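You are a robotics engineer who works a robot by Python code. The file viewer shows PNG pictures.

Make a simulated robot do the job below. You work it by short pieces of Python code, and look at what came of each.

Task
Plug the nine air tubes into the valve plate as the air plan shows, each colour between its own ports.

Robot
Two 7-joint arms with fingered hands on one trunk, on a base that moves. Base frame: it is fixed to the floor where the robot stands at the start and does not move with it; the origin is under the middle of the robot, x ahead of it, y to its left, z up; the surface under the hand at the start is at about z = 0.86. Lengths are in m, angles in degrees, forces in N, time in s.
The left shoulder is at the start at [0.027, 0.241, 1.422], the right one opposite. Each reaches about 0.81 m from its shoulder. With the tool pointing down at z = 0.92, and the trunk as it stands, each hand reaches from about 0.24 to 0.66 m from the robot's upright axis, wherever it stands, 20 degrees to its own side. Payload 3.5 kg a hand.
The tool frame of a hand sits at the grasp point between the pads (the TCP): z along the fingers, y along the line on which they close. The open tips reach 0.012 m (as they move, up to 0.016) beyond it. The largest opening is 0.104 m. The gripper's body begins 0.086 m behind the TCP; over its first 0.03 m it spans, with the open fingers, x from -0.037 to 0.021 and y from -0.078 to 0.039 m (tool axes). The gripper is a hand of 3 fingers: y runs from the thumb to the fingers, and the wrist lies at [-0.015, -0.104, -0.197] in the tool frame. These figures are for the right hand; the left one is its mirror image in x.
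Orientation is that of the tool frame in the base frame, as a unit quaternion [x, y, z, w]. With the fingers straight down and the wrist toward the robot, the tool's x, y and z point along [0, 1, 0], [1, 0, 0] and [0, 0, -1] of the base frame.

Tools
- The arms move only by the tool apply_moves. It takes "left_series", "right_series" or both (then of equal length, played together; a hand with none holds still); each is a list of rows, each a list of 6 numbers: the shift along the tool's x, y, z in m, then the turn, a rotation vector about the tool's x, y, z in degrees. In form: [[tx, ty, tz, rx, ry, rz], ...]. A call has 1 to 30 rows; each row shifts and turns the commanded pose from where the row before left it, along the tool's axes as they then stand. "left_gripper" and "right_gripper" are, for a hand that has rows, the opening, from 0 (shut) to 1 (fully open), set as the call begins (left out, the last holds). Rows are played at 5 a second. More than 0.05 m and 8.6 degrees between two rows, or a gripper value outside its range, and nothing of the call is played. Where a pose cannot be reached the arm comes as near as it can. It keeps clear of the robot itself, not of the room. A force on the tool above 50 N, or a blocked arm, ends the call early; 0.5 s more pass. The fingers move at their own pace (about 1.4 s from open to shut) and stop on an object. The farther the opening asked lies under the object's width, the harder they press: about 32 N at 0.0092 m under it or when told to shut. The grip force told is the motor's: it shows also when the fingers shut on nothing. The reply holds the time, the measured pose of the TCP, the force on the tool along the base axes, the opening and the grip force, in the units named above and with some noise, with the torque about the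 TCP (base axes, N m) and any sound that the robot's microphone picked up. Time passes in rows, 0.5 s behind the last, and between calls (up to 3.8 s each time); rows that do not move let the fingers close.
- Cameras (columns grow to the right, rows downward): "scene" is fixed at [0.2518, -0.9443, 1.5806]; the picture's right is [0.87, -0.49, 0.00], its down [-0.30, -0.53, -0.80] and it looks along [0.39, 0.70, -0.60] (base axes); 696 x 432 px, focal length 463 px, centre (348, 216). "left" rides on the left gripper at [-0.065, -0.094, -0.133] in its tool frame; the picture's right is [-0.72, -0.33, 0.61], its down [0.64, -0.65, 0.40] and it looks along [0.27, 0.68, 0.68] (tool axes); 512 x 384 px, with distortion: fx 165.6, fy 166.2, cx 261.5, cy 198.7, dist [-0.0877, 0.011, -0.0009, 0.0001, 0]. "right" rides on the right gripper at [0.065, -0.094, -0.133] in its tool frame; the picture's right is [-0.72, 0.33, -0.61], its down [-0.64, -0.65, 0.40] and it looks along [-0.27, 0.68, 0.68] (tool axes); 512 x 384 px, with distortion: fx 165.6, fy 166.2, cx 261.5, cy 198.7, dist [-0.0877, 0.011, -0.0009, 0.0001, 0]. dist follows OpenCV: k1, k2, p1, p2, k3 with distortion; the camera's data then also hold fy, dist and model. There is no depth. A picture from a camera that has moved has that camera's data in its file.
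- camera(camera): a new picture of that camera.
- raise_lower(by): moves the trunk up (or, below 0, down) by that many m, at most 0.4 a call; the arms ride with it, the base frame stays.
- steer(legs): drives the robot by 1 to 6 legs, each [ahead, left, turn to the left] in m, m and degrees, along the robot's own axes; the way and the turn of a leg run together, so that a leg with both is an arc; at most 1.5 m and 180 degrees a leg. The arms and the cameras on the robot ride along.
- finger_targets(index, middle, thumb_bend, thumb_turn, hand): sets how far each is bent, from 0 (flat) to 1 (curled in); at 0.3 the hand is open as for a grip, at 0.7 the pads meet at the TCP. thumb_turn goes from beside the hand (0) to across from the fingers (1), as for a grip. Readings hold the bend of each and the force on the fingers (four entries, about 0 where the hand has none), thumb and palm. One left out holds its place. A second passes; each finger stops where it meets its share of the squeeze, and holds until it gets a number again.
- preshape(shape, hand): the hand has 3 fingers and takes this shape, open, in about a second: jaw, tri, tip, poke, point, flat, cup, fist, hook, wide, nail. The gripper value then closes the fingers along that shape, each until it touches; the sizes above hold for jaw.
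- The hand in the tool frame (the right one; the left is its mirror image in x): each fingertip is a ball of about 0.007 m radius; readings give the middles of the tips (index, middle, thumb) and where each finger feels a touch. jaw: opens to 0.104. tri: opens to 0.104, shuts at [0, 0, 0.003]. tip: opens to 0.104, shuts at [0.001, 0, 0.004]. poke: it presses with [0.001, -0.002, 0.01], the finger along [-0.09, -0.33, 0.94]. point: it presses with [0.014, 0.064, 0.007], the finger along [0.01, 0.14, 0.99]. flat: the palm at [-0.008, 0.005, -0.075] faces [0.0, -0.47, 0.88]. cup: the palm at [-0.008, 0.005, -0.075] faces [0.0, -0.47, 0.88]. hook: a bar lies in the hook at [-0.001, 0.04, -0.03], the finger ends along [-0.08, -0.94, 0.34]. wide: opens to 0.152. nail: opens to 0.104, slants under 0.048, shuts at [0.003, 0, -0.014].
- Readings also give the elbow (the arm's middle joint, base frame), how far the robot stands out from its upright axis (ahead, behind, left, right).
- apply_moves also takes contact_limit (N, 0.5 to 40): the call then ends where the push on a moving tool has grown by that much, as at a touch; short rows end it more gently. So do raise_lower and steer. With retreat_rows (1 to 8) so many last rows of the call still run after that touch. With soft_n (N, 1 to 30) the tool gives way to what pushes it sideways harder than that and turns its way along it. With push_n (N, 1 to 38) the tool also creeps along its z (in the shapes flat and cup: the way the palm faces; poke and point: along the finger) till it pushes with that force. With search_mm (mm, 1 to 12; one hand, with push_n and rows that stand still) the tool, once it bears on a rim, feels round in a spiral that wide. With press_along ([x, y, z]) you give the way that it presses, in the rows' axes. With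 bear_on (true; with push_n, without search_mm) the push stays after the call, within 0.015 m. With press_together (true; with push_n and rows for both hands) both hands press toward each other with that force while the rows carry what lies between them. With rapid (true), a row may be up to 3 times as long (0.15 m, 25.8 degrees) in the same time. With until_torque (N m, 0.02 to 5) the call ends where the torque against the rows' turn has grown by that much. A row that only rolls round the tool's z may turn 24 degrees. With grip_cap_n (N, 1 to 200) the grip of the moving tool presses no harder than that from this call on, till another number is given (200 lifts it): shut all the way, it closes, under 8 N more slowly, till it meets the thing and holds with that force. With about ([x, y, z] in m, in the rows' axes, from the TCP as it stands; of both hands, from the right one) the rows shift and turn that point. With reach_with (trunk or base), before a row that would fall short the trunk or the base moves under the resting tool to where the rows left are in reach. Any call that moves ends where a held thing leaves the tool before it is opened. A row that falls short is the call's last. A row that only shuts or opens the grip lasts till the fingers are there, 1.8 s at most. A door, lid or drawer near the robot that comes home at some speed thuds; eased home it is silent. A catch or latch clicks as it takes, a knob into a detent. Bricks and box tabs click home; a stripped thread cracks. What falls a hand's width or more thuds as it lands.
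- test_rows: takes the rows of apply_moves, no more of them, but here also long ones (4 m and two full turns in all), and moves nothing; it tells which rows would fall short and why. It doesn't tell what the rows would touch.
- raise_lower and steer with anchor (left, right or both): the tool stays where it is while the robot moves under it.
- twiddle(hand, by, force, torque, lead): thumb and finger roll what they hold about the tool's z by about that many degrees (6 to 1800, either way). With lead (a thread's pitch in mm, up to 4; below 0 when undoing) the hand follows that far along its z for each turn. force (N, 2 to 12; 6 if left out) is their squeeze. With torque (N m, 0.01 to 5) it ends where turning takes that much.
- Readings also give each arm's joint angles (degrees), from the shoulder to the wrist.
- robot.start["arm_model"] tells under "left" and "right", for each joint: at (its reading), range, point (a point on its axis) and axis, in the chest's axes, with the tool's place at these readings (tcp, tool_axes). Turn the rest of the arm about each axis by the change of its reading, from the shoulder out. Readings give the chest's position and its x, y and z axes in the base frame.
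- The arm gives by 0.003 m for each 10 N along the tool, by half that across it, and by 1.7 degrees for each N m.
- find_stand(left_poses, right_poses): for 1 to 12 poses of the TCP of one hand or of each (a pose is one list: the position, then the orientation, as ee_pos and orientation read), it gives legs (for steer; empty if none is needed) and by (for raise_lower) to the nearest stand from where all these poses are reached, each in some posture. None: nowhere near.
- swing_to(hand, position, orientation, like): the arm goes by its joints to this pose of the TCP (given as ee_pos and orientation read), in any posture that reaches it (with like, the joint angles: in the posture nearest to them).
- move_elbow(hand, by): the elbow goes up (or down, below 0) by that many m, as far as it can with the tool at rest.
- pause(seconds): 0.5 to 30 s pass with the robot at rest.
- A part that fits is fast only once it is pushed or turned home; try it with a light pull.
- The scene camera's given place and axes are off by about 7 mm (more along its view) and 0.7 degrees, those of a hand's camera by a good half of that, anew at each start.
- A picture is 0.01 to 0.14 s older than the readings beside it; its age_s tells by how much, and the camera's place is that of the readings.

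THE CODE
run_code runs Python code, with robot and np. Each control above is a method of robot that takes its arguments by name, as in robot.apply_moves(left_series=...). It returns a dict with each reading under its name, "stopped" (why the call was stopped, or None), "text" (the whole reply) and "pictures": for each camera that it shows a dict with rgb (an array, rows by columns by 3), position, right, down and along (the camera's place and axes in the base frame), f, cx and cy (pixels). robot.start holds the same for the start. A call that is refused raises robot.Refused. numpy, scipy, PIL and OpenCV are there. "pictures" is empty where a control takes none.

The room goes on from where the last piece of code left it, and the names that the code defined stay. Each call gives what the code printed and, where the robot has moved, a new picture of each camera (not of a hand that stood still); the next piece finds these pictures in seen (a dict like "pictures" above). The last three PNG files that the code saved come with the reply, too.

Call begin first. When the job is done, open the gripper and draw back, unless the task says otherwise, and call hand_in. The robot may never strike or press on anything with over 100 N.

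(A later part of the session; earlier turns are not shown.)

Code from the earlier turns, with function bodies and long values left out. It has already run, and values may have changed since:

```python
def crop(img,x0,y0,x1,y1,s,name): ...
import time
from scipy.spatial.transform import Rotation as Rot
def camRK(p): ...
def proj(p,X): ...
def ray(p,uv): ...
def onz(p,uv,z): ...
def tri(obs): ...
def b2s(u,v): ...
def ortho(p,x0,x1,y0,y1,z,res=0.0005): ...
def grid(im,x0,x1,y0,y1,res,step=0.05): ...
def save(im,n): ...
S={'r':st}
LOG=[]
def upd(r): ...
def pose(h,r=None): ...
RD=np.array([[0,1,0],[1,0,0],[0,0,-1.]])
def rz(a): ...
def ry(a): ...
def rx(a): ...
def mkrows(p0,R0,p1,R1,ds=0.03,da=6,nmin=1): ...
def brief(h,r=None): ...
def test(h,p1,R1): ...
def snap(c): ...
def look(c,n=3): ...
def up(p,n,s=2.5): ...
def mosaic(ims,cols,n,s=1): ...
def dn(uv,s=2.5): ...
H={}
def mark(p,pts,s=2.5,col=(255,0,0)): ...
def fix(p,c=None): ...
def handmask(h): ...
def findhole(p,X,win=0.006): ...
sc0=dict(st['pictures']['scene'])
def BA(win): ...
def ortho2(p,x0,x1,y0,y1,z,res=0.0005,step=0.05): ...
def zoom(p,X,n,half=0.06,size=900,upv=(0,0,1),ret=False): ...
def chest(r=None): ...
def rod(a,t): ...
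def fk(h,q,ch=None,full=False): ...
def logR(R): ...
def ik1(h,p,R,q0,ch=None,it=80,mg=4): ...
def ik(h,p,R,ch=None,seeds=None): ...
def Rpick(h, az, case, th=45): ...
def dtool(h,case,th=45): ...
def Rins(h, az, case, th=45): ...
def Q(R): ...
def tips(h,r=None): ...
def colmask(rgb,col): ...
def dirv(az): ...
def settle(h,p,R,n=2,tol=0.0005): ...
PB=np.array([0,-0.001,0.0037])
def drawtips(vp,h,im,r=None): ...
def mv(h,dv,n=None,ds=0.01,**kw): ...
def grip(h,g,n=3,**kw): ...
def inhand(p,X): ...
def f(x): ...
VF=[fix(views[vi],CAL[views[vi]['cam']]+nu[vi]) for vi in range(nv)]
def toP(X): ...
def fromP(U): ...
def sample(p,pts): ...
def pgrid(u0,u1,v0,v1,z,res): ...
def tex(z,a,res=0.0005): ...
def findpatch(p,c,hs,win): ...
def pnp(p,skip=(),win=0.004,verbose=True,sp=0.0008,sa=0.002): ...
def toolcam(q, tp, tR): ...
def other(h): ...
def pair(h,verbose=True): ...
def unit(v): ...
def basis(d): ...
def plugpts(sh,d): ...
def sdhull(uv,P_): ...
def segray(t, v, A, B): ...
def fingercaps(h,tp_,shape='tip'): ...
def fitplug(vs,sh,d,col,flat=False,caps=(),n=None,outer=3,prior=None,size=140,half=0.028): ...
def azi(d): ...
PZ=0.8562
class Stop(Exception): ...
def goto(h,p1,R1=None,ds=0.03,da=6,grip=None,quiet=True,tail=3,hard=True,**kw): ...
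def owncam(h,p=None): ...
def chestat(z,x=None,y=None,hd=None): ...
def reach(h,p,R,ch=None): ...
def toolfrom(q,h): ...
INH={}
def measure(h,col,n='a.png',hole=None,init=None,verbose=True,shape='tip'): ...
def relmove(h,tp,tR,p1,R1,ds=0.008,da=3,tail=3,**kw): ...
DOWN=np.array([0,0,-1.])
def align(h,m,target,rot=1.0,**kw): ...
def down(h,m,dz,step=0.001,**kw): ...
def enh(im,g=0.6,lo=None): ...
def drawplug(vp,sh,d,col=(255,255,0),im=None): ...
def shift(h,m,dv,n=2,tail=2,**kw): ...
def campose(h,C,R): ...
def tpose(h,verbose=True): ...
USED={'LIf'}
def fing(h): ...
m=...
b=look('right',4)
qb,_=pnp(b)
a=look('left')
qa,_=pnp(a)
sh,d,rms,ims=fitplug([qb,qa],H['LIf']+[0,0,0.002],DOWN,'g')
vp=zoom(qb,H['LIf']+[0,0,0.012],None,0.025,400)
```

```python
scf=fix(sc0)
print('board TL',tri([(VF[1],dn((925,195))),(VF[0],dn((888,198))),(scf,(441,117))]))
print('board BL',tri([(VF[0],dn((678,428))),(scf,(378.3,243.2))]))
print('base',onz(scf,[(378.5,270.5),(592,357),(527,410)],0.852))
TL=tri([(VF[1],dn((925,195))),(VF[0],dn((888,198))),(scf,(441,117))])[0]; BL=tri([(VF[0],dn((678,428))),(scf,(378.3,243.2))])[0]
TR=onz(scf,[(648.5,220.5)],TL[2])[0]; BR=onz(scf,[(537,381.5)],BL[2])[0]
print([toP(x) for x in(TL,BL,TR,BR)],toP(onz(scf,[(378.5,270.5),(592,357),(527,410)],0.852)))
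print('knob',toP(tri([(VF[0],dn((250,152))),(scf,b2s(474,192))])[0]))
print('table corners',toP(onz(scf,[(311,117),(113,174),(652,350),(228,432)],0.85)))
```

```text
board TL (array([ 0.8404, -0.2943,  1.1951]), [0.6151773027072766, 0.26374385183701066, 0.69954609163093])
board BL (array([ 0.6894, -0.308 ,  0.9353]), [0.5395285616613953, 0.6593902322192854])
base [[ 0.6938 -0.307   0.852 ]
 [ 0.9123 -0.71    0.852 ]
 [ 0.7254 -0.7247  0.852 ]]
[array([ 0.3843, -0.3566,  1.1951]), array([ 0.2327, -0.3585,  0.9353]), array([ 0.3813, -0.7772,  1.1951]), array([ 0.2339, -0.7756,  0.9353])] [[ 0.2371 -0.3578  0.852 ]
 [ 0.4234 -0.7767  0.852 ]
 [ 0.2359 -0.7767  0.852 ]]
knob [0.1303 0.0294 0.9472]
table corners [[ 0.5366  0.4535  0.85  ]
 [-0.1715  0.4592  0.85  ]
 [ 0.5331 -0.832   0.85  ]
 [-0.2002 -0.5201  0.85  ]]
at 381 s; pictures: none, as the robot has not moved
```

```python
BOX=[(-0.195,0.535,-0.835,0.457,0.80,0.850,'table'),(-0.142,0.198,-0.441,0.079,0.80,0.860,'plate'),
 (0.077,0.195,-0.325,-0.150,0.86,0.920,'valves'),(0.088,0.162,-0.142,-0.098,0.86,0.920,'in'),(0.073,0.190,-0.342,-0.094,0.86,0.88,'manif'),
 (0.099,0.151,-0.036,0.044,0.86,0.920,'supply'),(0.084,0.10,-0.016,0.022,0.87,0.912,'gauge'),(0.115,0.145,0.013,0.044,0.92,0.950,'knob'),
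 (0.545,1.0,-2,2,0,2.5,'wall'),(0.232,0.43,-0.78,-0.355,0.85,0.96,'board')]
for i in range(5): BOX.append((0.235+0.03*i,0.43,-0.78,-0.355,0.93+0.052*i,0.99+0.052*i,'board'))
for i in range(4): BOX+=[(-0.092,0.013,-0.12*i-0.02,-0.12*i+0.02,0.86,0.900,'cyl'),(-0.118,-0.09,-0.12*i-0.005,-0.12*i+0.005,0.874,0.886,'rod')]
def capS(A,B,r0,r1=None,n=None):
    A=np.array(A,float);B=np.array(B,float); r1=r0 if r1 is None else r1
    n=n or max(2,int(np.linalg.norm(B-A)/(0.8*min(r0,r1)))+1); t=np.linspace(0,1,n)[:,None]
    return np.c_[A+(B-A)*t,r0+(r1-r0)*t]
def handS(h,gap=0.012,shape='tip'):
    g=gap/2+0.007; e=g-0.013
    L=[('tip',capS([0,g-0.001,0.004],[0,g+0.006,-0.016],0.007,0.008)),('tip',capS([0,-g-0.001,0.003],[0,-g-0.013,-0.018],0.0078,0.009)),
       ('f',capS([0,g+0.006,-0.016],[0.004,0.030+e*0.6,-0.04],0.008,0.009)),('f',capS([0.004,0.030+e*0.6,-0.04],[0.01,0.022,-0.09],0.009,0.012)),
       ('f',capS([0,-g-0.013,-0.018],[0,-0.046-e*0.6,-0.052],0.0095,0.013)),('f',capS([0,-0.046-e*0.6,-0.052],[0,-0.048,-0.09],0.015,0.023))]
    if shape=='tip': L+=[('f',capS([-0.012,0.022,-0.09],[-0.011,0.022,-0.042],0.011,0.009)),('f',capS([-0.011,0.022,-0.042],[-0.01,0.0,-0.031],0.0085))]
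    else: L+=[('tip',capS([-0.009,g-0.001,0.004],[-0.011,g+0.006,-0.016],0.007,0.008)),('tip',capS([0.009,g-0.001,0.004],[0.009,g+0.006,-0.016],0.007,0.008)),('f',capS([-0.011,g+0.006,-0.016],[-0.013,0.030+e*0.6,-0.04],0.009)),('f',capS([-0.013,0.030+e*0.6,-0.04],[-0.015,0.022,-0.09],0.009,0.012))]
    for x in(-0.019,0.003): L+=[('palm',capS([x,0.02,-0.1],[x,-0.055,-0.115],0.018,0.02)),('palm',capS([x,0.0,-0.115],[x,-0.06,-0.145],0.02,0.024))]
    L+=[('wrist',capS([-0.015,-0.065,-0.147],[-0.015,-0.104,-0.197],0.034,0.045)),('cam',capS([0.068,-0.098,-0.138],[0.075,-0.115,-0.155],0.021)),('cam',capS([0.07,-0.11,-0.15],[0.0,-0.11,-0.19],0.012))]
    A=np.concatenate([a for _,a in L]); lab=sum([[n]*len(a) for n,a in L],[])
    if h=='left': A[:,0]*=-1
    return A,np.array(lab)
def envdist(X,ignore=(),extra=()):
    U=toP(X); D=[];N=[]
    for b in BOX:
        if b[6] in ignore: continue
        lo=np.array([b[0],b[2],b[4]]);hi=np.array([b[1],b[3],b[5]]); q=np.maximum(lo-U,U-hi)
        D.append(np.linalg.norm(np.maximum(q,0),axis=1)+np.minimum(q.max(1),0)); N.append(b[6])
    for k in list(USED)+list(extra):
        if k in ignore: continue
        c=H[k]; dz=np.maximum(np.maximum(c[2]-X[:,2],X[:,2]-c[2]-0.030),0)
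        D.append(np.hypot(np.linalg.norm(X[:,:2]-c[:2],axis=1),dz)-0.006); N.append(k)
    D=np.array(D); return D.min(0),np.array(N)[D.argmin(0)]
def clear(h,p,R,gap=0.012,shape='tip',q=None,ch=None,ignore=(),extra=(),notip=False):
    A,lab=handS(h,gap,shape); X=p+A[:,:3]@R.T; r=A[:,3]
    if notip: k=lab!='tip'; X,r,lab=X[k],r[k],lab[k]
    if q is not None:
        _,_,pts,_=fk(h,q,ch,True); B=np.r_[capS(pts[5],pts[3],0.045,0.055),capS(pts[3],pts[1],0.06)]
        X=np.r_[X,B[:,:3]]; r=np.r_[r,B[:,3]]; lab=np.r_[lab,['arm']*len(B)]
    d,n=envdist(X,ignore,extra); d=d-r; i=np.argmin(d)
    return round(float(d[i])*1e3,1),str(lab[i]),str(n[i])
def inspose(h,k,az,case,th=45,s=0.014):
    R=Rins(h,az,case,th); return H[k]+[0,0,s]-R@PB,R
def rankins(h,case,k,zs=(1.22,1.30),azs=None,extra=(),base=None):
    out=[]
    for az in azs or range(-150,151,30):
        p,R=inspose(h,k,az,case); c=clear(h,p+[0,0,0.006],R,gap=0.02,ignore=(k,),extra=extra)
        if c[0]<0: continue
        mm=[reach(h,p,R,chestat(z,*(base or ()))) for z in zs]
        if any(m is not None for m in mm): out.append((az,mm,c))
    return out
t0=time.time()
for k in['LIr','V2A']:
    for h in['left','right']:
        for case in(1,2): print(k,h,case,rankins(h,case,k,azs=(range(-120,61,30) if h=='left' else range(-60,121,30))))
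print(time.time()-t0)
```

```text
LIr left 1 [(-90, [19, 33], (13.1, 'tip', 'cyl')), (-60, [41, 36], (13.1, 'tip', 'cyl')), (-30, [25, 39], (13.0, 'tip', 'cyl')), (0, [14, 28], (13.0, 'tip', 'cyl')), (30, [17, 31], (13.0, 'tip', 'cyl')), (60, [14, 16], (13.0, 'tip', 'cyl'))]
LIr left 2 [(-120, [38, 54], (13.0, 'tip', 'cyl')), (-90, [19, 34], (13.0, 'tip', 'cyl')), (-60, [13, 28], (13.0, 'tip', 'cyl')), (-30, [17, 21], (13.0, 'tip', 'cyl')), (0, [None, 4], (13.0, 'tip', 'cyl'))]
LIr right 1 [(-60, [8, 12], (13.0, 'tip', 'cyl')), (-30, [26, 31], (13.0, 'tip', 'cyl')), (0, [20, 34], (13.0, 'tip', 'cyl')), (30, [29, 43], (13.0, 'tip', 'cyl')), (60, [48, 39], (13.0, 'tip', 'cyl')), (90, [23, 28], (13.1, 'tip', 'cyl'))]
LIr right 2 [(30, [10, 13], (13.0, 'tip', 'cyl')), (60, [20, 25], (13.0, 'tip', 'cyl')), (90, [23, 38], (13.0, 'tip', 'cyl')), (120, [40, 49], (13.0, 'tip', 'cyl'))]
V2A left 1 [(-30, [24, 13], (13.1, 'tip', 'valves')), (0, [19, 15], (13.1, 'tip', 'valves')), (30, [4, None], (13.1, 'tip', 'valves'))]
V2A left 2 [(-120, [19, None], (13.1, 'tip', 'valves')), (-90, [23, 19], (13.1, 'tip', 'valves')), (-60, [12, 9], (13.1, 'tip', 'valves'))]
V2A right 1 [(-60, [24, 38], (13.1, 'tip', 'valves')), (-30, [26, 40], (13.1, 'tip', 'valves')), (0, [34, 48], (13.1, 'tip', 'valves')), (30, [53, 40], (13.1, 'tip', 'valves')), (60, [21, None], (13.1, 'tip', 'valves'))]
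V2A right 2 [(-30, [10, 12], (13.1, 'tip', 'valves')), (0, [14, 14], (13.1, 'tip', 'valves')), (30, [26, 26], (13.1, 'tip', 'valves')), (60, [28, 42], (13.1, 'tip', 'valves')), (90, [45, 61], (13.1, 'tip', 'valves')), (120, [52, 42], (13.1, 'tip', 'valves'))]
14.997057914733887
at 381 s; pictures: none, as the robot has not moved
```

```python
upd(robot.preshape(shape='tip',hand='left')); grip('left',0.14)
goto('right',pose('right')[0]+[0,-0.03,0.06]); goto('right',[0.50,-0.25,1.08],Rins('right',60,2))
Ra=rz(-35)@RD
goto('left',[0.52,0.20,0.95],Ra)
goto('left',[0.53,0.21,0.90],Ra)
a=look('left'); qa,_=pnp(a)
sa,da,rms,i1=fitplug([qa],[0.504,0.151,PZ],dirv(55),'b',flat=True); print(sa,azi(da),rms)
save(ortho2(qa,0.46,0.58,0.08,0.22,0.857,0.0002,0.02),'a.png'); mosaic(i1,1,'b.png')
```

```text
pnp left 9/9 res 0.07 tcp shift mm [-0.61  0.19 -0.85] rot [ 0.05 -0.01 -0.1 ]
[0.5056 0.1501 0.8562] 65.0616845309117 0.3421511846833212
at 395 s; pictures: scene, right, left, a.png, b.png
```

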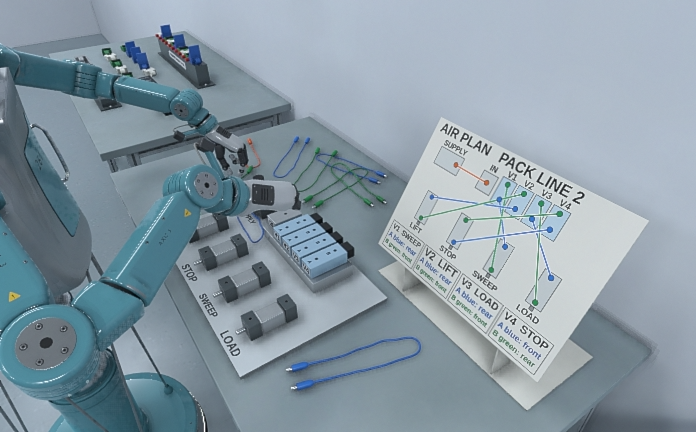

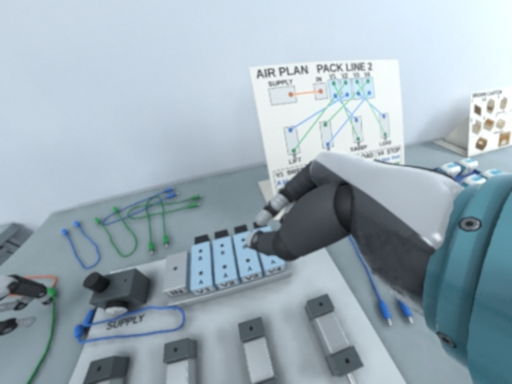

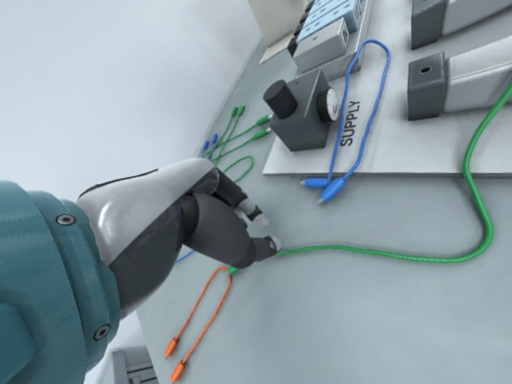

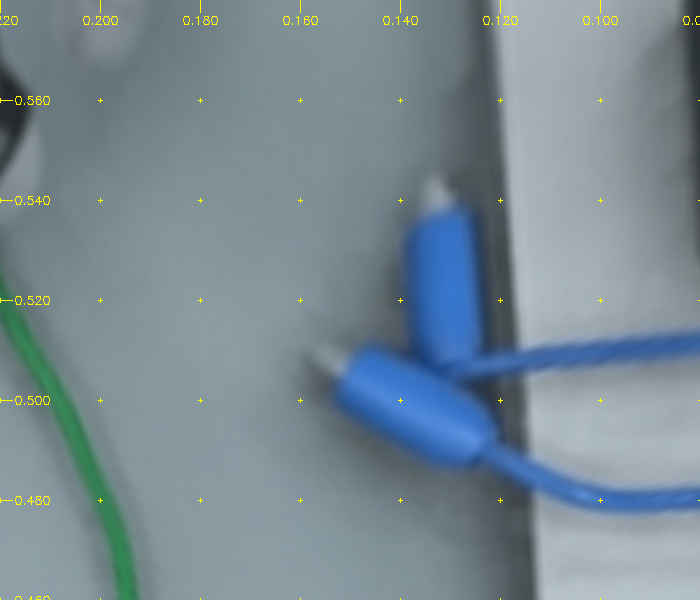

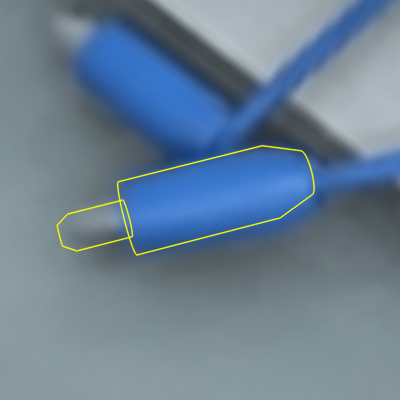

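```python
def goacc(h,p,R,tol=0.0008,n=2,ds=0.008,verbose=False):
    # move, then correct by the camera-derived pose
    for i in range(n):
        m=tpose(h,verbose)
        if np.linalg.norm(m['tp']-p)<tol and np.degrees(Rot.from_matrix(m['tR'].T@R).magnitude())<0.7: break
        relmove(h,m['tp'],m['tR'],np.array(p,float),R,ds=ds,da=4)
    return m
Ra=rz(63-90)@RD
pt=np.array([0.5078,0.1555,0.858])-Ra@PB
goto('left',pt+[0,0,0.03],Ra,grip=0.13)
goacc('left',pt+[0,0,0.004],Ra)
r=mv('left',[0,0,-0.008],ds=0.001,contact_limit=2); print(brief('left'),fing('left'))
r=grip('left',0.0,6,grip_cap_n=5); print(fing('left'))
mv('left',[0,0,0.010],ds=0.004); print(fing('left'))
up(look('left'),'a.png',2)
```

```text
left p=[0.5106 0.1544 0.8632] F=[0.6, -0.1, 1.2] w=0.013 g=0.0 q=[48.1, 38.0, -70.4, 89.9, 37.1, -46.1, 30.6] stop=stopped in row 6 (left hand): the force on the tool changed by as much as was asked; the commanded pose now lies on the row's line, as far along as the tool got tips=[[-0.0001, 0.0128, 0.0035], [0.009, -0.0046, -0.0472], [0.0, -0.0148, 0.0041]] ff=[1.6, 0.0, 0.0, 0.0, 0.0, 0.0] g=0.0 w=0.013 F=[0.6, -0.1, 1.2]
tips=[[-0.0018, 0.0014, 0.0035], [0.0089, -0.0038, -0.0564], [0.0003, -0.0077, 0.0024]] ff=[4.3, 0.0, 0.1, 0.0, 3.1, 0.1] g=4.7 w=0.0 F=[0.6, 0.8, 3.5]
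tips=[[-0.0022, 0.0018, 0.0037], [0.0087, -0.0035, -0.0555], [0.0005, -0.0067, 0.0012]] ff=[0.1, 0.0, 0.1, 0.0, 0.0, 0.0] g=5.0 w=0.0 F=[-0.5, 0.0, -0.2]
at 403 s; pictures: scene, left, a.png
```

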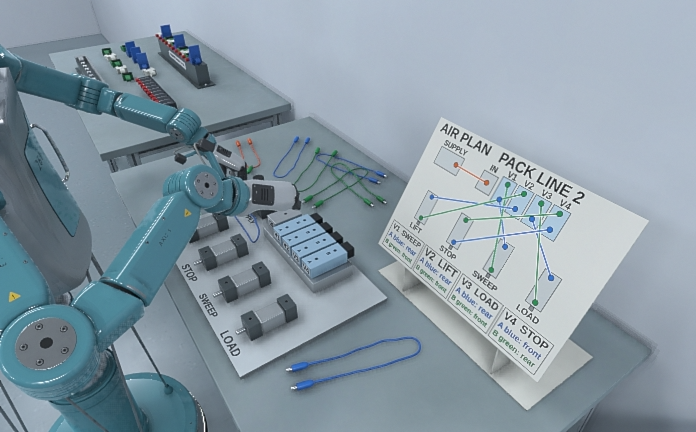

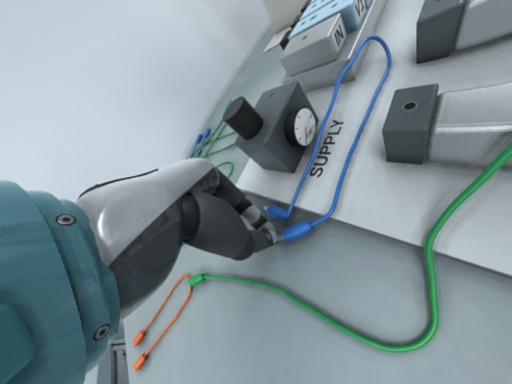

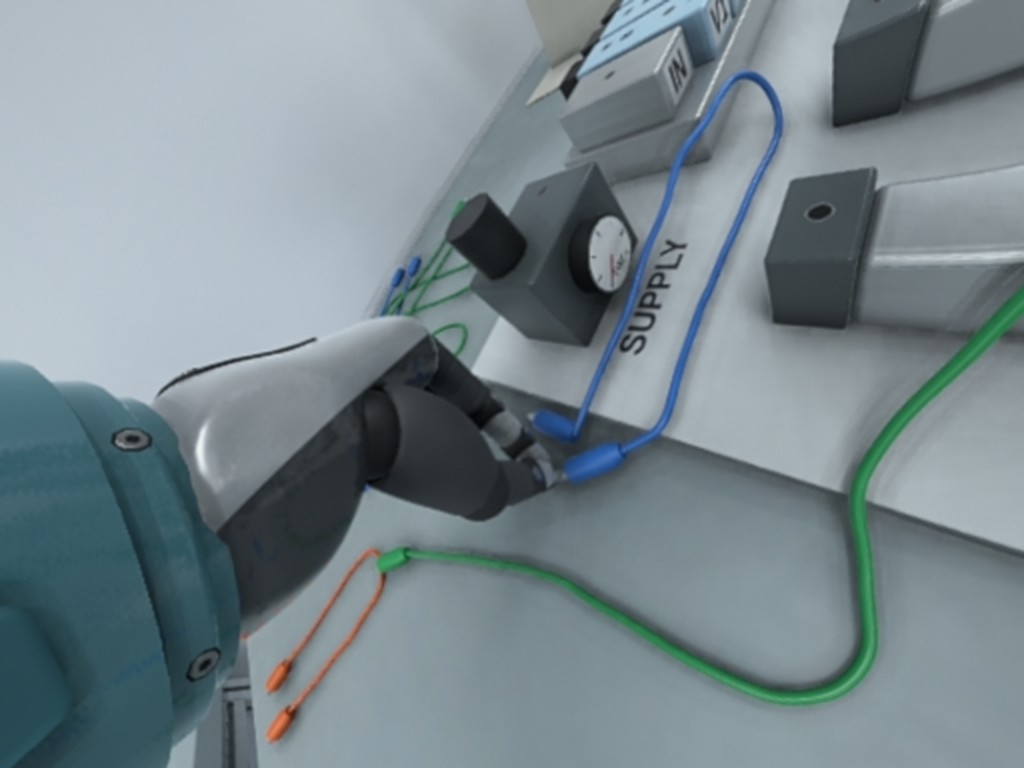

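```python
mv('left',[0,0,0.02]); grip('left',0.2)
goto('left',[0.53,0.21,0.90],rz(-35)@RD)
a=look('left'); qa,_=pnp(a)
sa,da,rms,i1=fitplug([qa],[0.500,0.151,PZ],dirv(65),'b',flat=True); print(sa,azi(da),rms)
save(ortho2(qa,0.46,0.58,0.08,0.22,0.857,0.0002,0.02),'a.png')
```

```text
pnp left 10/10 res 0.10 tcp shift mm [-0.76  1.77 -0.27] rot [ 0.09 -0.05  0.04]
[0.4982 0.1488 0.8562] 47.413013610663285 0.2030371324628137
at 407 s; pictures: scene, left, a.png
```

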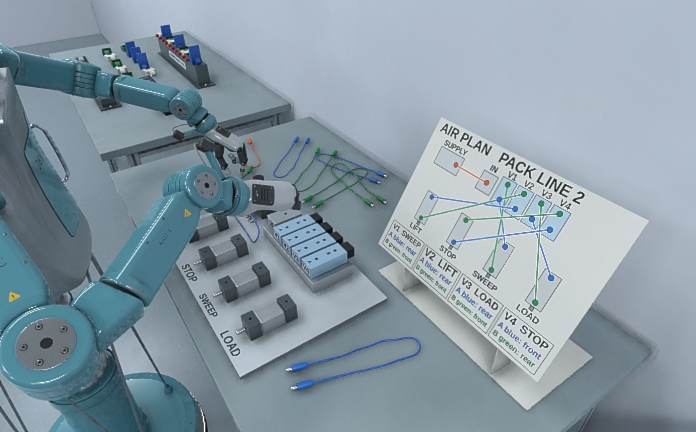

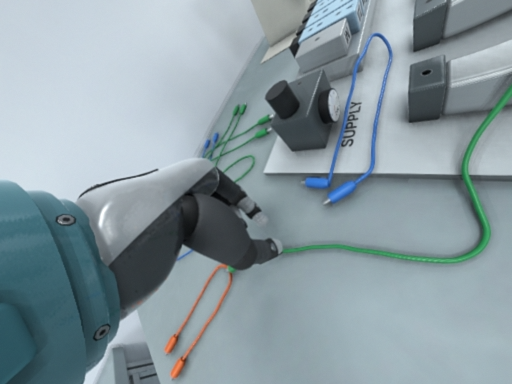

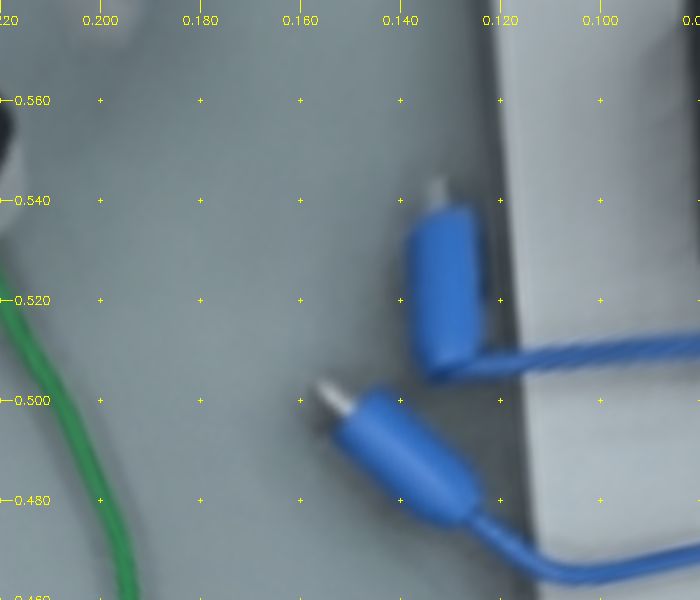

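```python
Ra=rz(-10)@RD
goto('left',[0.49,0.16,0.90],Ra,grip=0.6)
ti=np.array(S['r']['left_fingertips'][0]); print(ti)
pt=np.array([0.519,0.150,0.8595])-Ra@ti
goacc('left',pt+[0,0,0.012],Ra)
r=mv('left',[0,0,-0.016],ds=0.002,contact_limit=1.5); print(fing('left'),tips('left'))
mv('left',[0,0,0.0015])
r=mv('left',[-0.022,-0.005,0],ds=0.004,contact_limit=5); print(r['stopped'],fing('left'))
r=mv('left',[-0.022,0.006,0],ds=0.004,contact_limit=5); print(r['stopped'],fing('left'))
mv('left',[0.004,0,0.03])
goto('left',[0.51,0.21,0.90],rz(-35)@RD,grip=0.2)
a=look('left'); qa,_=pnp(a)
save(ortho2(qa,0.42,0.56,0.08,0.22,0.857,0.0002,0.02),'a.png')
```

```text
[-0.0005  0.0379  0.004 ]
tips=[[-0.0005, 0.0379, 0.004], [0.0093, -0.0041, -0.0472], [-0.0002, -0.0402, 0.003]] ff=[0.6, 0.0, 0.0, 0.0, 0.0, 0.0] g=0.1 w=0.064 F=[0.8, -0.2, 0.4] [[0.5204 0.1494 0.8578]
 [0.4808 0.1662 0.9092]
 [0.4434 0.1628 0.8592]]
None tips=[[0.0002, 0.038, 0.0041], [0.0093, -0.0041, -0.0472], [-0.0002, -0.0402, 0.003]] ff=[0.1, 0.1, 0.1, 0.1, 0.0, 0.1] g=0.0 w=0.065 F=[1.0, -0.4, -0.2]
None tips=[[0.0002, 0.038, 0.0041], [0.0093, -0.0041, -0.0472], [-0.0002, -0.0402, 0.003]] ff=[0.1, 0.0, 0.1, 0.1, 0.0, 0.0] g=0.1 w=0.065 F=[-0.6, 0.2, -0.1]
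pnp left 13/13 res 0.07 tcp shift mm [-0.36  0.9   0.76] rot [ 0.   -0.07 -0.09]
at 421 s; pictures: scene, left, a.png
```

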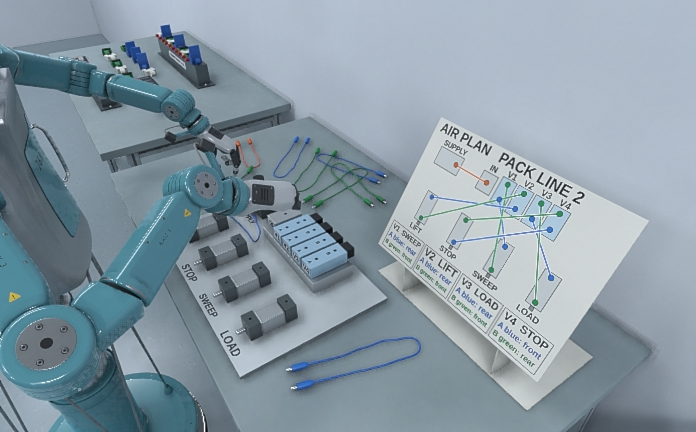

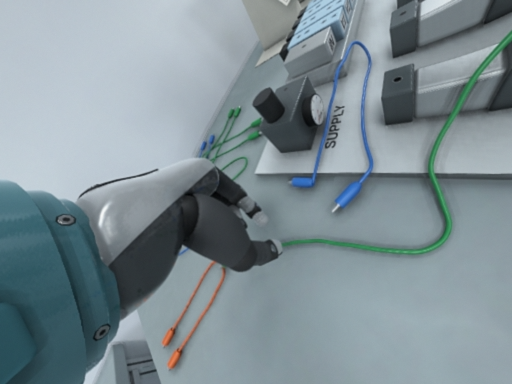

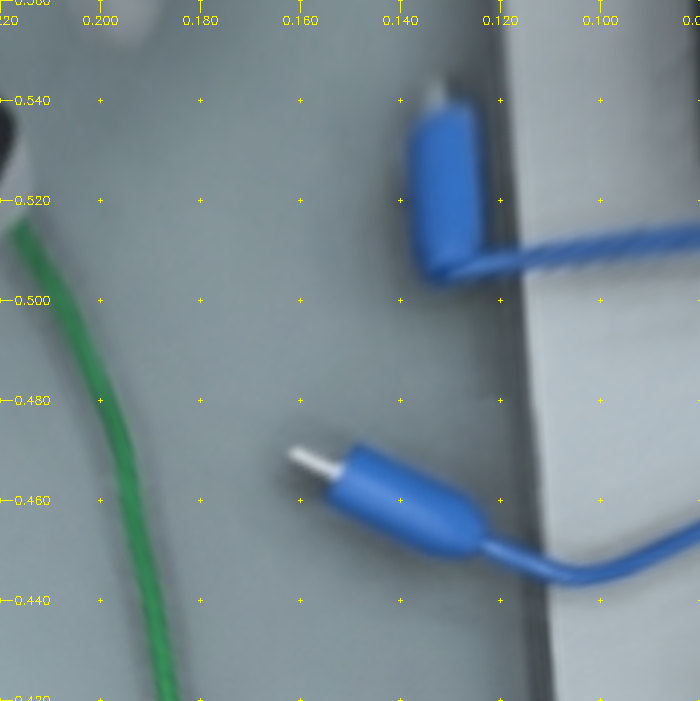

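```python
sa,da,rms,i1=fitplug([qa],[0.465,0.151,PZ],dirv(64),'b',flat=True); print(sa,azi(da),rms)
def pickpose(h,sh,az,case,th=45,s=0.015):
    R=Rpick(h,az,case,th); return np.r_[sh[:2],sh[2]+0.0018]-s*dirv(az)-R@PB,R
def rankpick(sh,az,zs=(1.22,1.30),ths=(45,),base=None,hs=('left','right')):
    for h in hs:
        for case in(1,2):
            for th in ths:
                p,R=pickpose(h,sh,az,case,th)
                mm=[reach(h,p,R,chestat(z,*(base or ()))) for z in zs]
                if any(m is not None for m in mm): print(h,case,th,mm,clear(h,p,R,gap=0.024,notip=True),clear(h,p,R,gap=0.024,ignore=('table',)))
rankpick(sa,azi(da),ths=(45,38,30))
```

```text
[0.4654 0.1514 0.8562] 64.40785817619368 0.1644690959000488
left 1 30 [5, None] (7.3, 'f', 'plate') (3.0, 'tip', 'plate')
left 2 45 [27, 35] (3.9, 'f', 'plate') (1.3, 'tip', 'plate')
left 2 38 [25, 38] (5.6, 'f', 'plate') (2.7, 'tip', 'plate')
left 2 30 [22, 36] (7.5, 'f', 'plate') (4.3, 'tip', 'plate')
right 1 45 [19, 17] (-0.1, 'palm', 'cyl') (-0.1, 'palm', 'cyl')
right 1 38 [18, 16] (5.6, 'f', 'plate') (2.7, 'tip', 'plate')
right 1 30 [15, 14] (7.5, 'f', 'plate') (4.3, 'tip', 'plate')
right 2 45 [25, 13] (3.8, 'f', 'plate') (0.2, 'tip', 'plate')
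right 2 38 [22, None] (5.6, 'f', 'plate') (1.7, 'tip', 'plate')
right 2 30 [17, None] (7.3, 'f', 'plate') (3.0, 'tip', 'plate')
at 421 s; pictures: none, as the robot has not moved
```

```python
HELD={}
def pick(h,sh,az,case,col,th=45,s=0.015,op=0.22,n='a.png',refit=True,high=0.045):
    sh=np.array(sh,float)
    p,R=pickpose(h,sh,az,case,th,s)
    goto(h,p+[0,0,high],R,grip=op)
    m=tpose(h); ims=[]
    if refit:
        s2,d2,rms,ims=fitplug([m['qa']],sh,dirv(az),col,flat=True); print('refit',s2,round(azi(d2),1),'rms %.2f'%rms)
        if rms>0.25 or np.linalg.norm(s2-sh)>0.012: mosaic(ims,1,n); raise Stop('bad fit')
        sh,az=s2,azi(d2)
    p,R=pickpose(h,sh,az,case,th,s)
    relmove(h,m['tp'],m['tR'],p+[0,0,0.012],R)
    m=tpose(h,False); relmove(h,m['tp'],m['tR'],p+[0,0,0.004],R,tail=2)
    r=mv(h,[0,0,-0.012],ds=0.001,contact_limit=2.5)
    m=tpose(h,False); print('touch',r['stopped'] is not None,'err mm',np.round((m['tp']-p)*1e3,1),S['r'][h+'_finger forces'],S['r'][h+'_force'])
    ims.append(drawplug(zoom(m['qa'],p,None,0.035,400),sh,dirv(az)))
    if m['tp'][2]-p[2]>0.004: mosaic(ims,3,n); raise Stop('stopped high')
    grip(h,0.0,7,grip_cap_n=5)
    mv(h,[0,0,0.016],ds=0.004)
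    grip(h,0.0,3,grip_cap_n=8)
    print(fing(h))
    d=dtool(h,case,th); nrm=np.array([-d[2],0,d[0]])*np.sign(d[0])
    INH[h]=(PB+s*d+0.0015*nrm,d); HELD[h]=dict(case=case,th=th,col=col)
    ims.append(drawplug(zoom(owncam(h),PB,None,0.03,400,upv=-d),*INH[h])); mosaic(ims,3,n)
    ff=S['r'][h+'_finger forces']
    if ff[0]<1.5 or ff[4]<1.5: raise Stop('not held')
goto('left',[0.47,0.17,0.96],Rpick('left',64,2,41))
pick('left',sa,azi(da),2,'b',th=41,op=0.2)
```

```text
pnp: few 1
refit [0.4696 0.1542 0.8562] 65.1 rms 0.09
touch True err mm [ 0.2  0.8 -0.7] [0.0, 0.0, 0.0, 0.1, 0.1, 0.0] [-0.1, -0.1, -0.1]
tips=[[-0.0008, 0.0124, 0.0036], [0.0086, -0.0032, -0.0542], [-0.0003, -0.0118, 0.0036]] ff=[2.8, 0.0, 0.0, 0.0, 2.8, 0.0] g=3.3 w=0.0103 F=[-1.2, 0.4, 0.6]
at 432 s; pictures: scene, left, a.png
```

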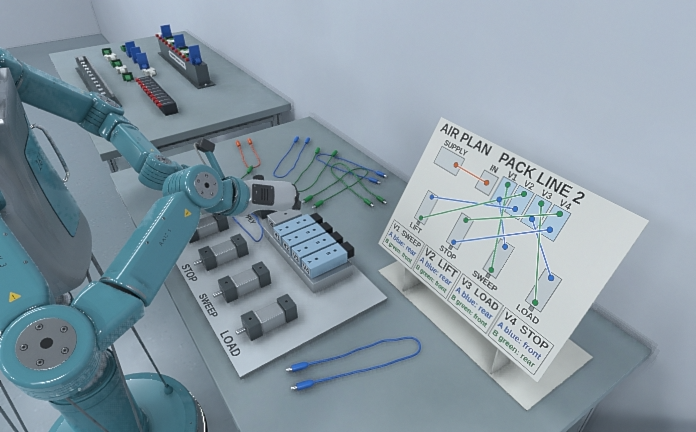

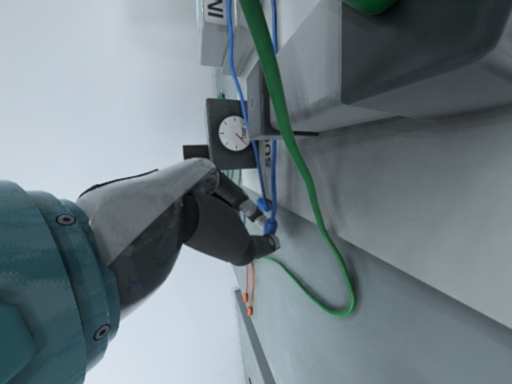

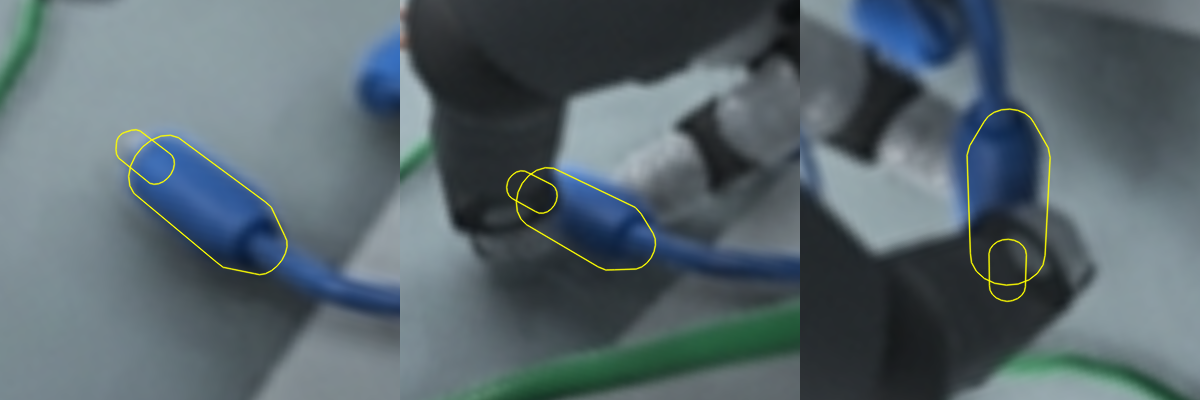

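```python
def held(h):
    ff=S['r'][h+'_finger forces']; return ff[0]>1.0 and ff[4]>1.0
goto('left',pose('left')[0]+[0,0,0.12],ds=0.015); print(fing('left'))
Rh=Rpick('left',20,2,41)
print(test('left',[0.56,0.25,1.40],Rh))
goto('left',[0.53,0.20,1.15],Rh,ds=0.02); print(fing('left'))
goto('left',[0.56,0.25,1.38],Rh,ds=0.02); print(fing('left'),S['r']['left_elbow'])
```

```text
tips=[[-0.0008, 0.0124, 0.0036], [0.0086, -0.0032, -0.0542], [-0.0003, -0.0118, 0.0036]] ff=[2.9, 0.0, 0.0, 0.1, 2.8, 0.0] g=3.5 w=0.0091 F=[0.2, 0.3, -0.1]
every row is in reach
left fingertips at the last pose, as now bent (base frame): [[0.567, 0.24, 1.397], [0.533, 0.244, 1.447], [0.559, 0.262, 1.398]]
tips=[[0.0, 0.0116, 0.0044], [0.0082, -0.0032, -0.0559], [-0.0004, -0.0115, 0.0032]] ff=[2.5, 0.0, 0.0, 0.1, 2.7, 0.0] g=3.4 w=0.0097 F=[0.1, 0.1, 0.4]
goto left p=[0.5536 0.2375 1.3215] F=[0.2, 0.4, 0.1] w=0.0024 g=0.0 q=[94.9, 51.6, -56.2, 102.2, 79.1, -74.4, -34.0] stop=stopped in row 11 (left hand): the held thing left the tool; the commanded pose is now the measured one err 60.2mm 0.2deg
Traceback (most recent call last):
  File "code53", line 8, in <module>
    goto('left',[0.56,0.25,1.38],Rh,ds=0.02); print(fing('left'),S['r']['left_elbow'])
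    ~~~~^^^^^^^^^^^^^^^^^^^^^^^^^^^^^^^^^^^^
  File "code28", line 22, in goto
    if hard and (r['stopped'] or e>0.012 or ea>5): raise Stop(r['stopped'] or 'short')
                                                   ^^^^^^^^^^^^^^^^^^^^^^^^^^^^^^^^^^^
Stop: stopped in row 11 (left hand): the held thing left the tool; the commanded pose is now the measured one
at 440 s; pictures: scene, left
```

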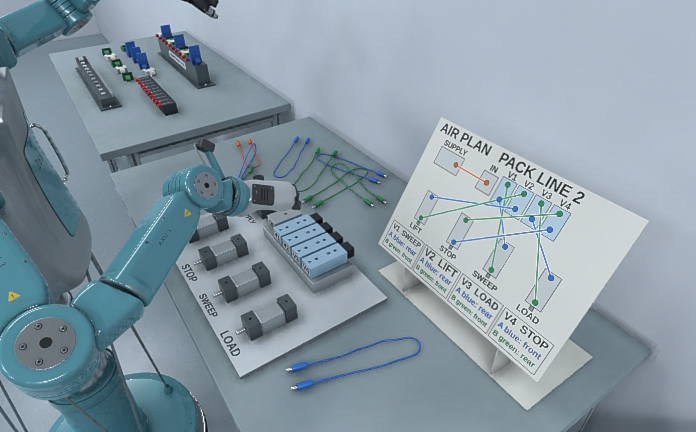

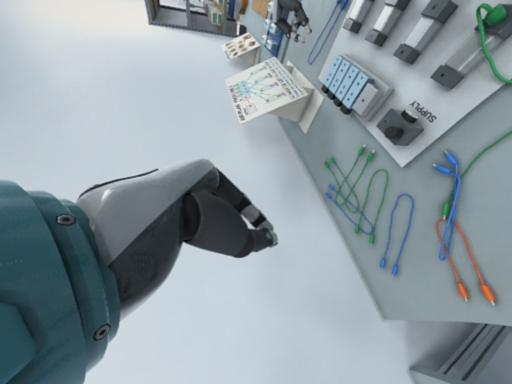

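```python
grip('left',0.3)
goto('left',[0.60,0.40,1.05],RD)
a=look('left'); qa,_=pnp(a)
save(ortho2(qa,0.35,0.75,0.08,0.50,0.856,0.0004,0.05),'a.png')
print([ (l['time'],x) for l in LOG for x in l['text'].split('\n') if 'heard' in x])
```

```text
pnp: few 0
[(155.7, 'heard: thud'), (365.1, 'heard: snap'), (440.1, 'heard: thud')]
at 446 s; pictures: scene, left, a.png
```

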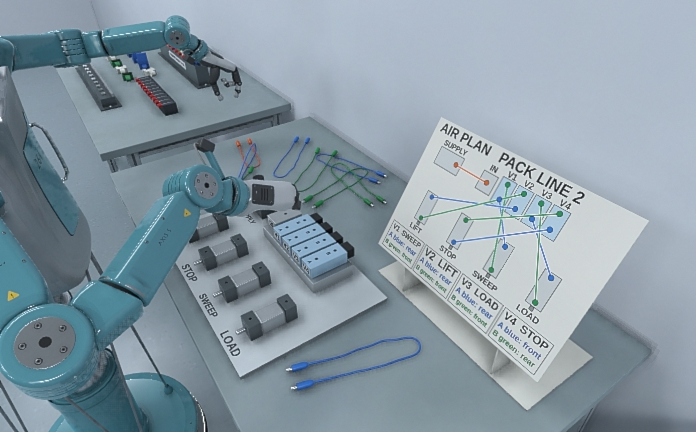

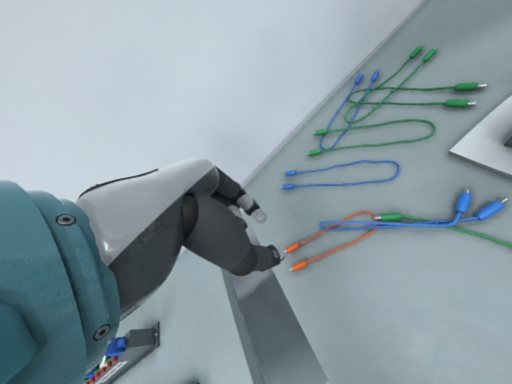

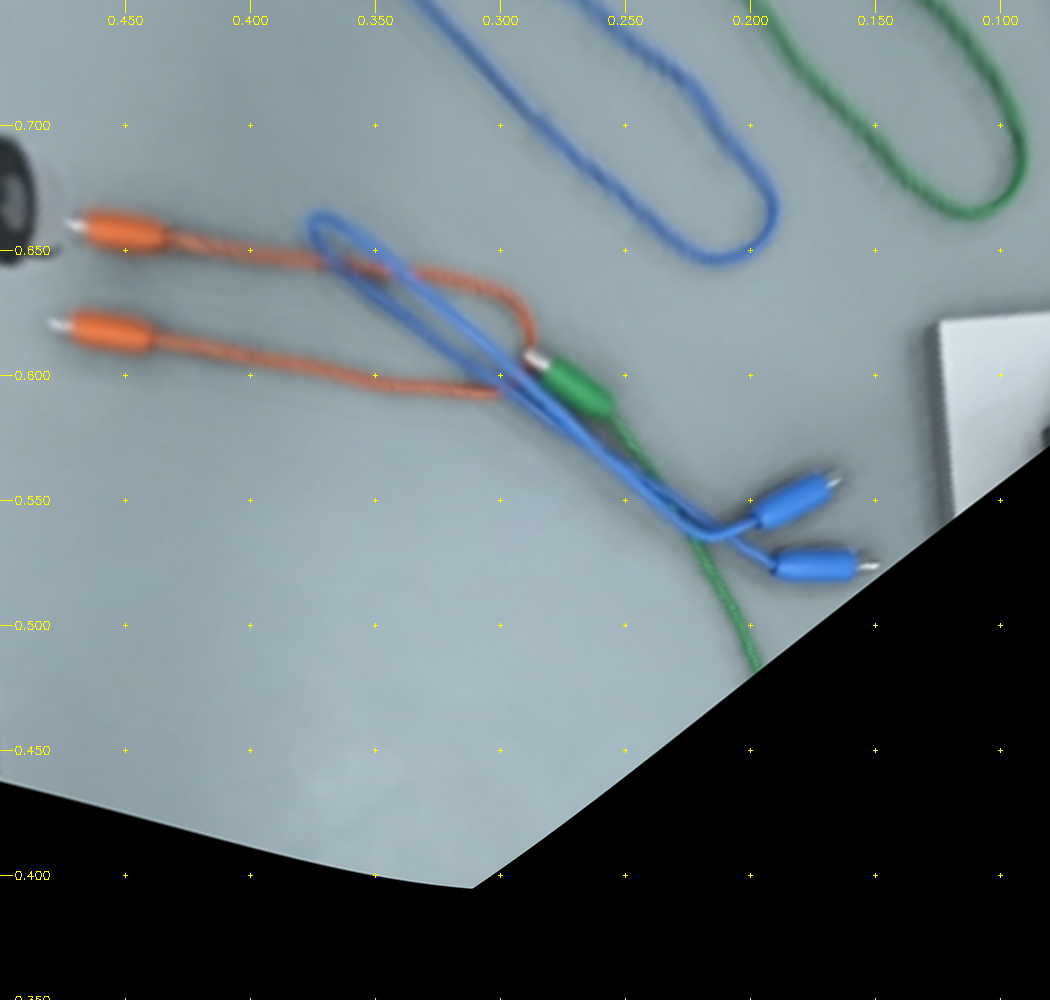

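```python
upd(robot.preshape(shape='nail',hand='right')); grip('right',0.11,6)
Rr=rx(30)@RD; pr_=np.array([0.50,-0.12,1.12])
goto('right',pr_,Rr)
Rl=Rins('left',-115,2)
C=pr_+0.125*Rr[:,0]-0.014*Rr[:,2]
pl_=campose('left',C,Rl); print(pl_,reach('left',pl_,Rl))
goto('left',[0.50,0.12,1.08],Rl)
goto('left',pl_,Rl,ds=0.015)
a=look('left',5); tp,tR=pose('right')
vp=zoom(a,tp-0.02*tR[:,2],None,0.04,800,upv=-tR[:,2]); im=drawtips(vp,'right',vp['rgb'].copy()); save(im,'a.png'); print(fing('right'))
```

```text
[ 0.5613 -0.1013  1.0582] 30
tips=[[0.0031, 0.0128, -0.0127], [-0.0089, -0.0029, -0.0477], [0.0023, -0.0131, -0.0154]] ff=[0.0, 0.1, 0.1, 0.0, 0.0, 0.0] g=0.1 w=0.0102 F=[0.4, 0.3, 0.4]
at 459 s; pictures: scene, right, left, a.png
```

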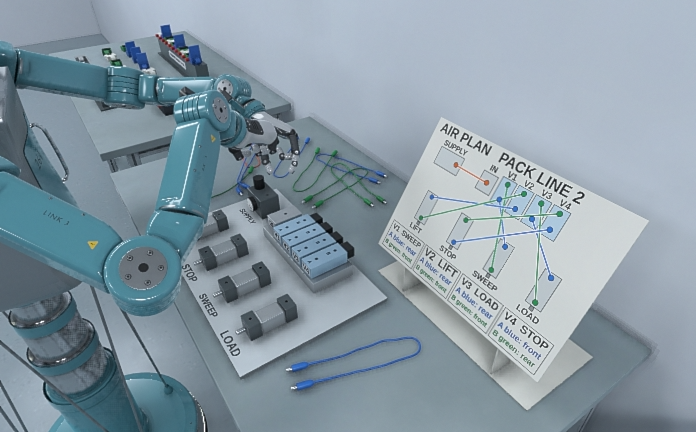

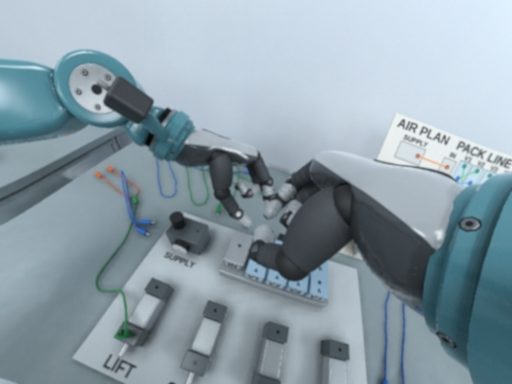

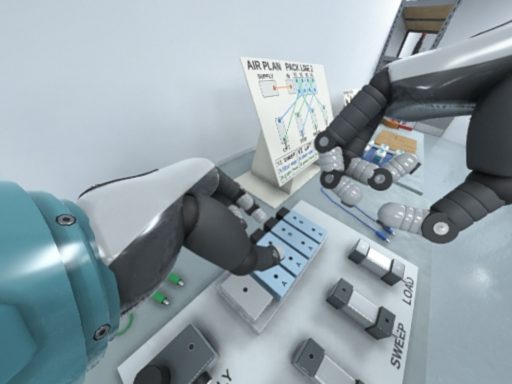

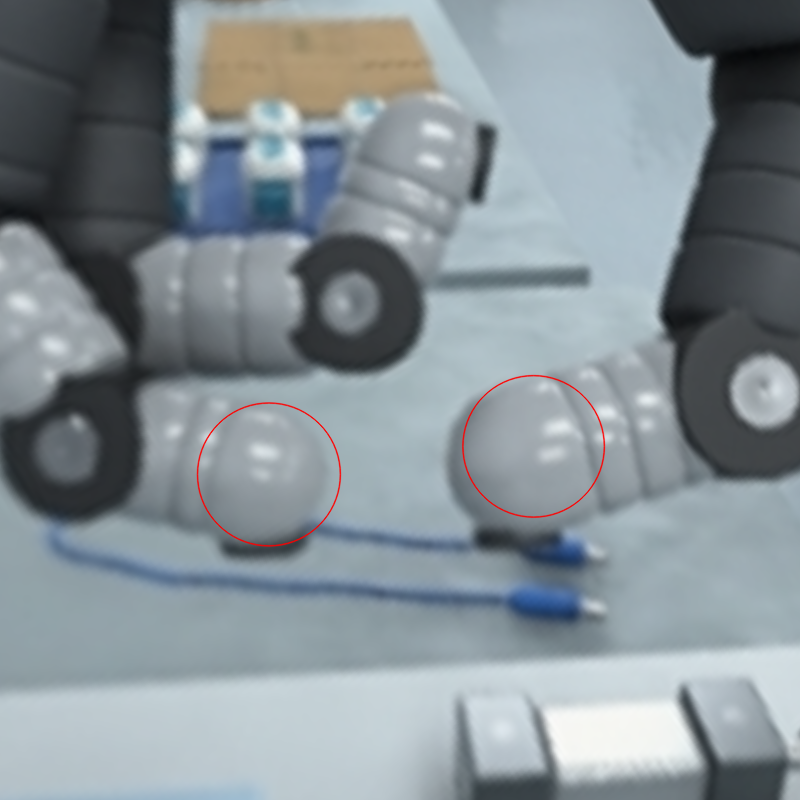

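```python
goto('left',[0.52,0.15,1.05],Rins('left',-90,2))
grip('right',0.3); upd(robot.preshape(shape='tip',hand='right')); grip('right',0.15)
goto('right',[0.50,-0.25,1.08],Rins('right',60,2))
goto('left',[0.56,0.25,0.91],rz(-35)@RD)
a=look('left'); qa,_=pnp(a)
sa,da,rms,i1=fitplug([qa],[0.524,0.158,PZ],dirv(-90),'b',flat=True); print(sa,azi(da),rms)
sb,db,rms,i2=fitplug([qa],[0.556,0.168,PZ],dirv(-62),'b',flat=True); print(sb,azi(db),rms)
mosaic(i1+i2,2,'a.png')
rankpick(sa,azi(da))
```

```text
pnp left 4/6 res 0.06 tcp shift mm [0.04 0.23 0.59] rot [-0.04 -0.   -0.05]
[0.5243 0.1602 0.8562] -90.23646736907206 0.1516220652630104
[0.5556 0.1714 0.8562] -64.81554926725933 0.1373428495902804
left 1 45 [49, 62] (13.8, 'f', 'table') (48.5, 'tip', 'plate')
at 471 s; pictures: scene, right, left, a.png
```

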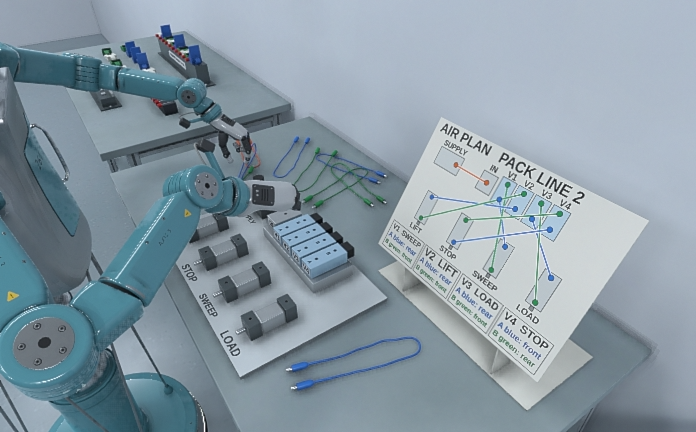

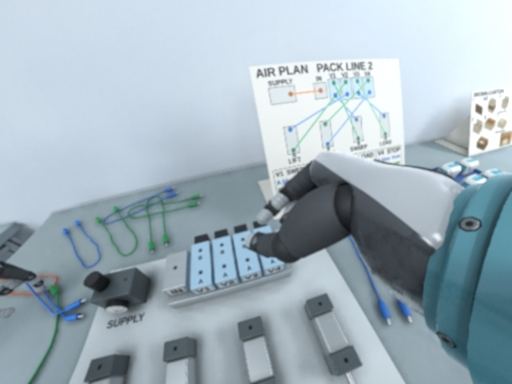

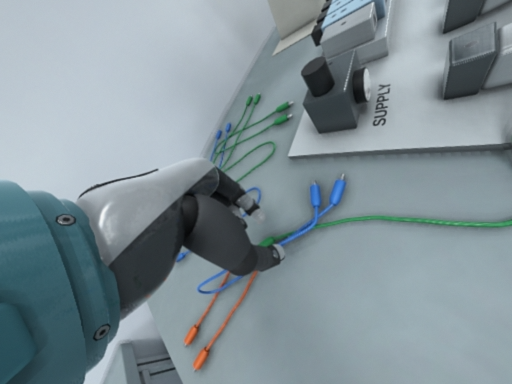

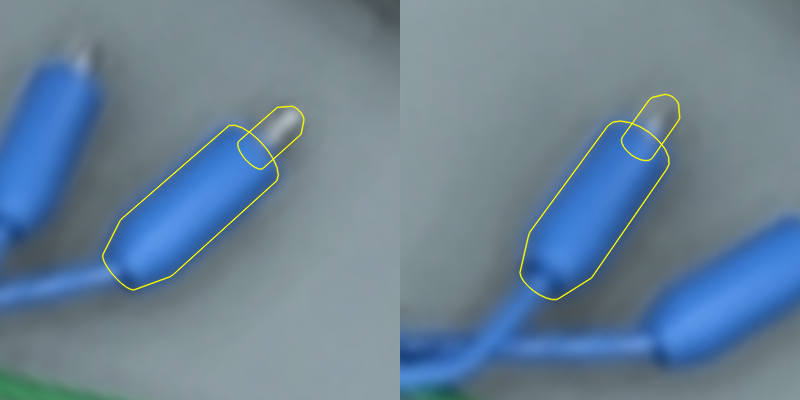

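```python
goto('left',[0.52,0.19,0.94],Rpick('left',-90,1))
pick('left',sa+[-0.001,0,0],azi(da),1,'b',op=0.18,s=0.014,refit=False)
r=grip('left',0.0,3,grip_cap_n=12); print(fing('left'))
```

```text
pnp left 23/23 res 0.07 tcp shift mm [-0.09 -0.57  0.75] rot [ 0.09 -0.06  0.05]
touch True err mm [ 0.4 -0.1  3. ] [0.0, 0.1, 0.0, 0.0, 0.1, 0.1] [0.3, -0.6, -0.4]
tips=[[-0.001, 0.0051, 0.004], [0.0084, -0.0037, -0.0479], [-0.0003, -0.0077, 0.0024]] ff=[0.0, 0.1, 0.0, 0.0, 0.1, 0.0] g=5.5 w=0.0002 F=[0.3, 0.0, 0.5]
Traceback (most recent call last):
  File "code57", line 3, in <module>
    pick('left',sa+[-0.001,0,0],azi(da),1,'b',op=0.18,s=0.014,refit=False)
    ~~~~^^^^^^^^^^^^^^^^^^^^^^^^^^^^^^^^^^^^^^^^^^^^^^^^^^^^^^^^^^^^^^^^^^
  File "code52", line 27, in pick
    if ff[0]<1.5 or ff[4]<1.5: raise Stop('not held')
                               ^^^^^^^^^^^^^^^^^^^^^^
Stop: not held
at 487 s; pictures: scene, left, a.png
```

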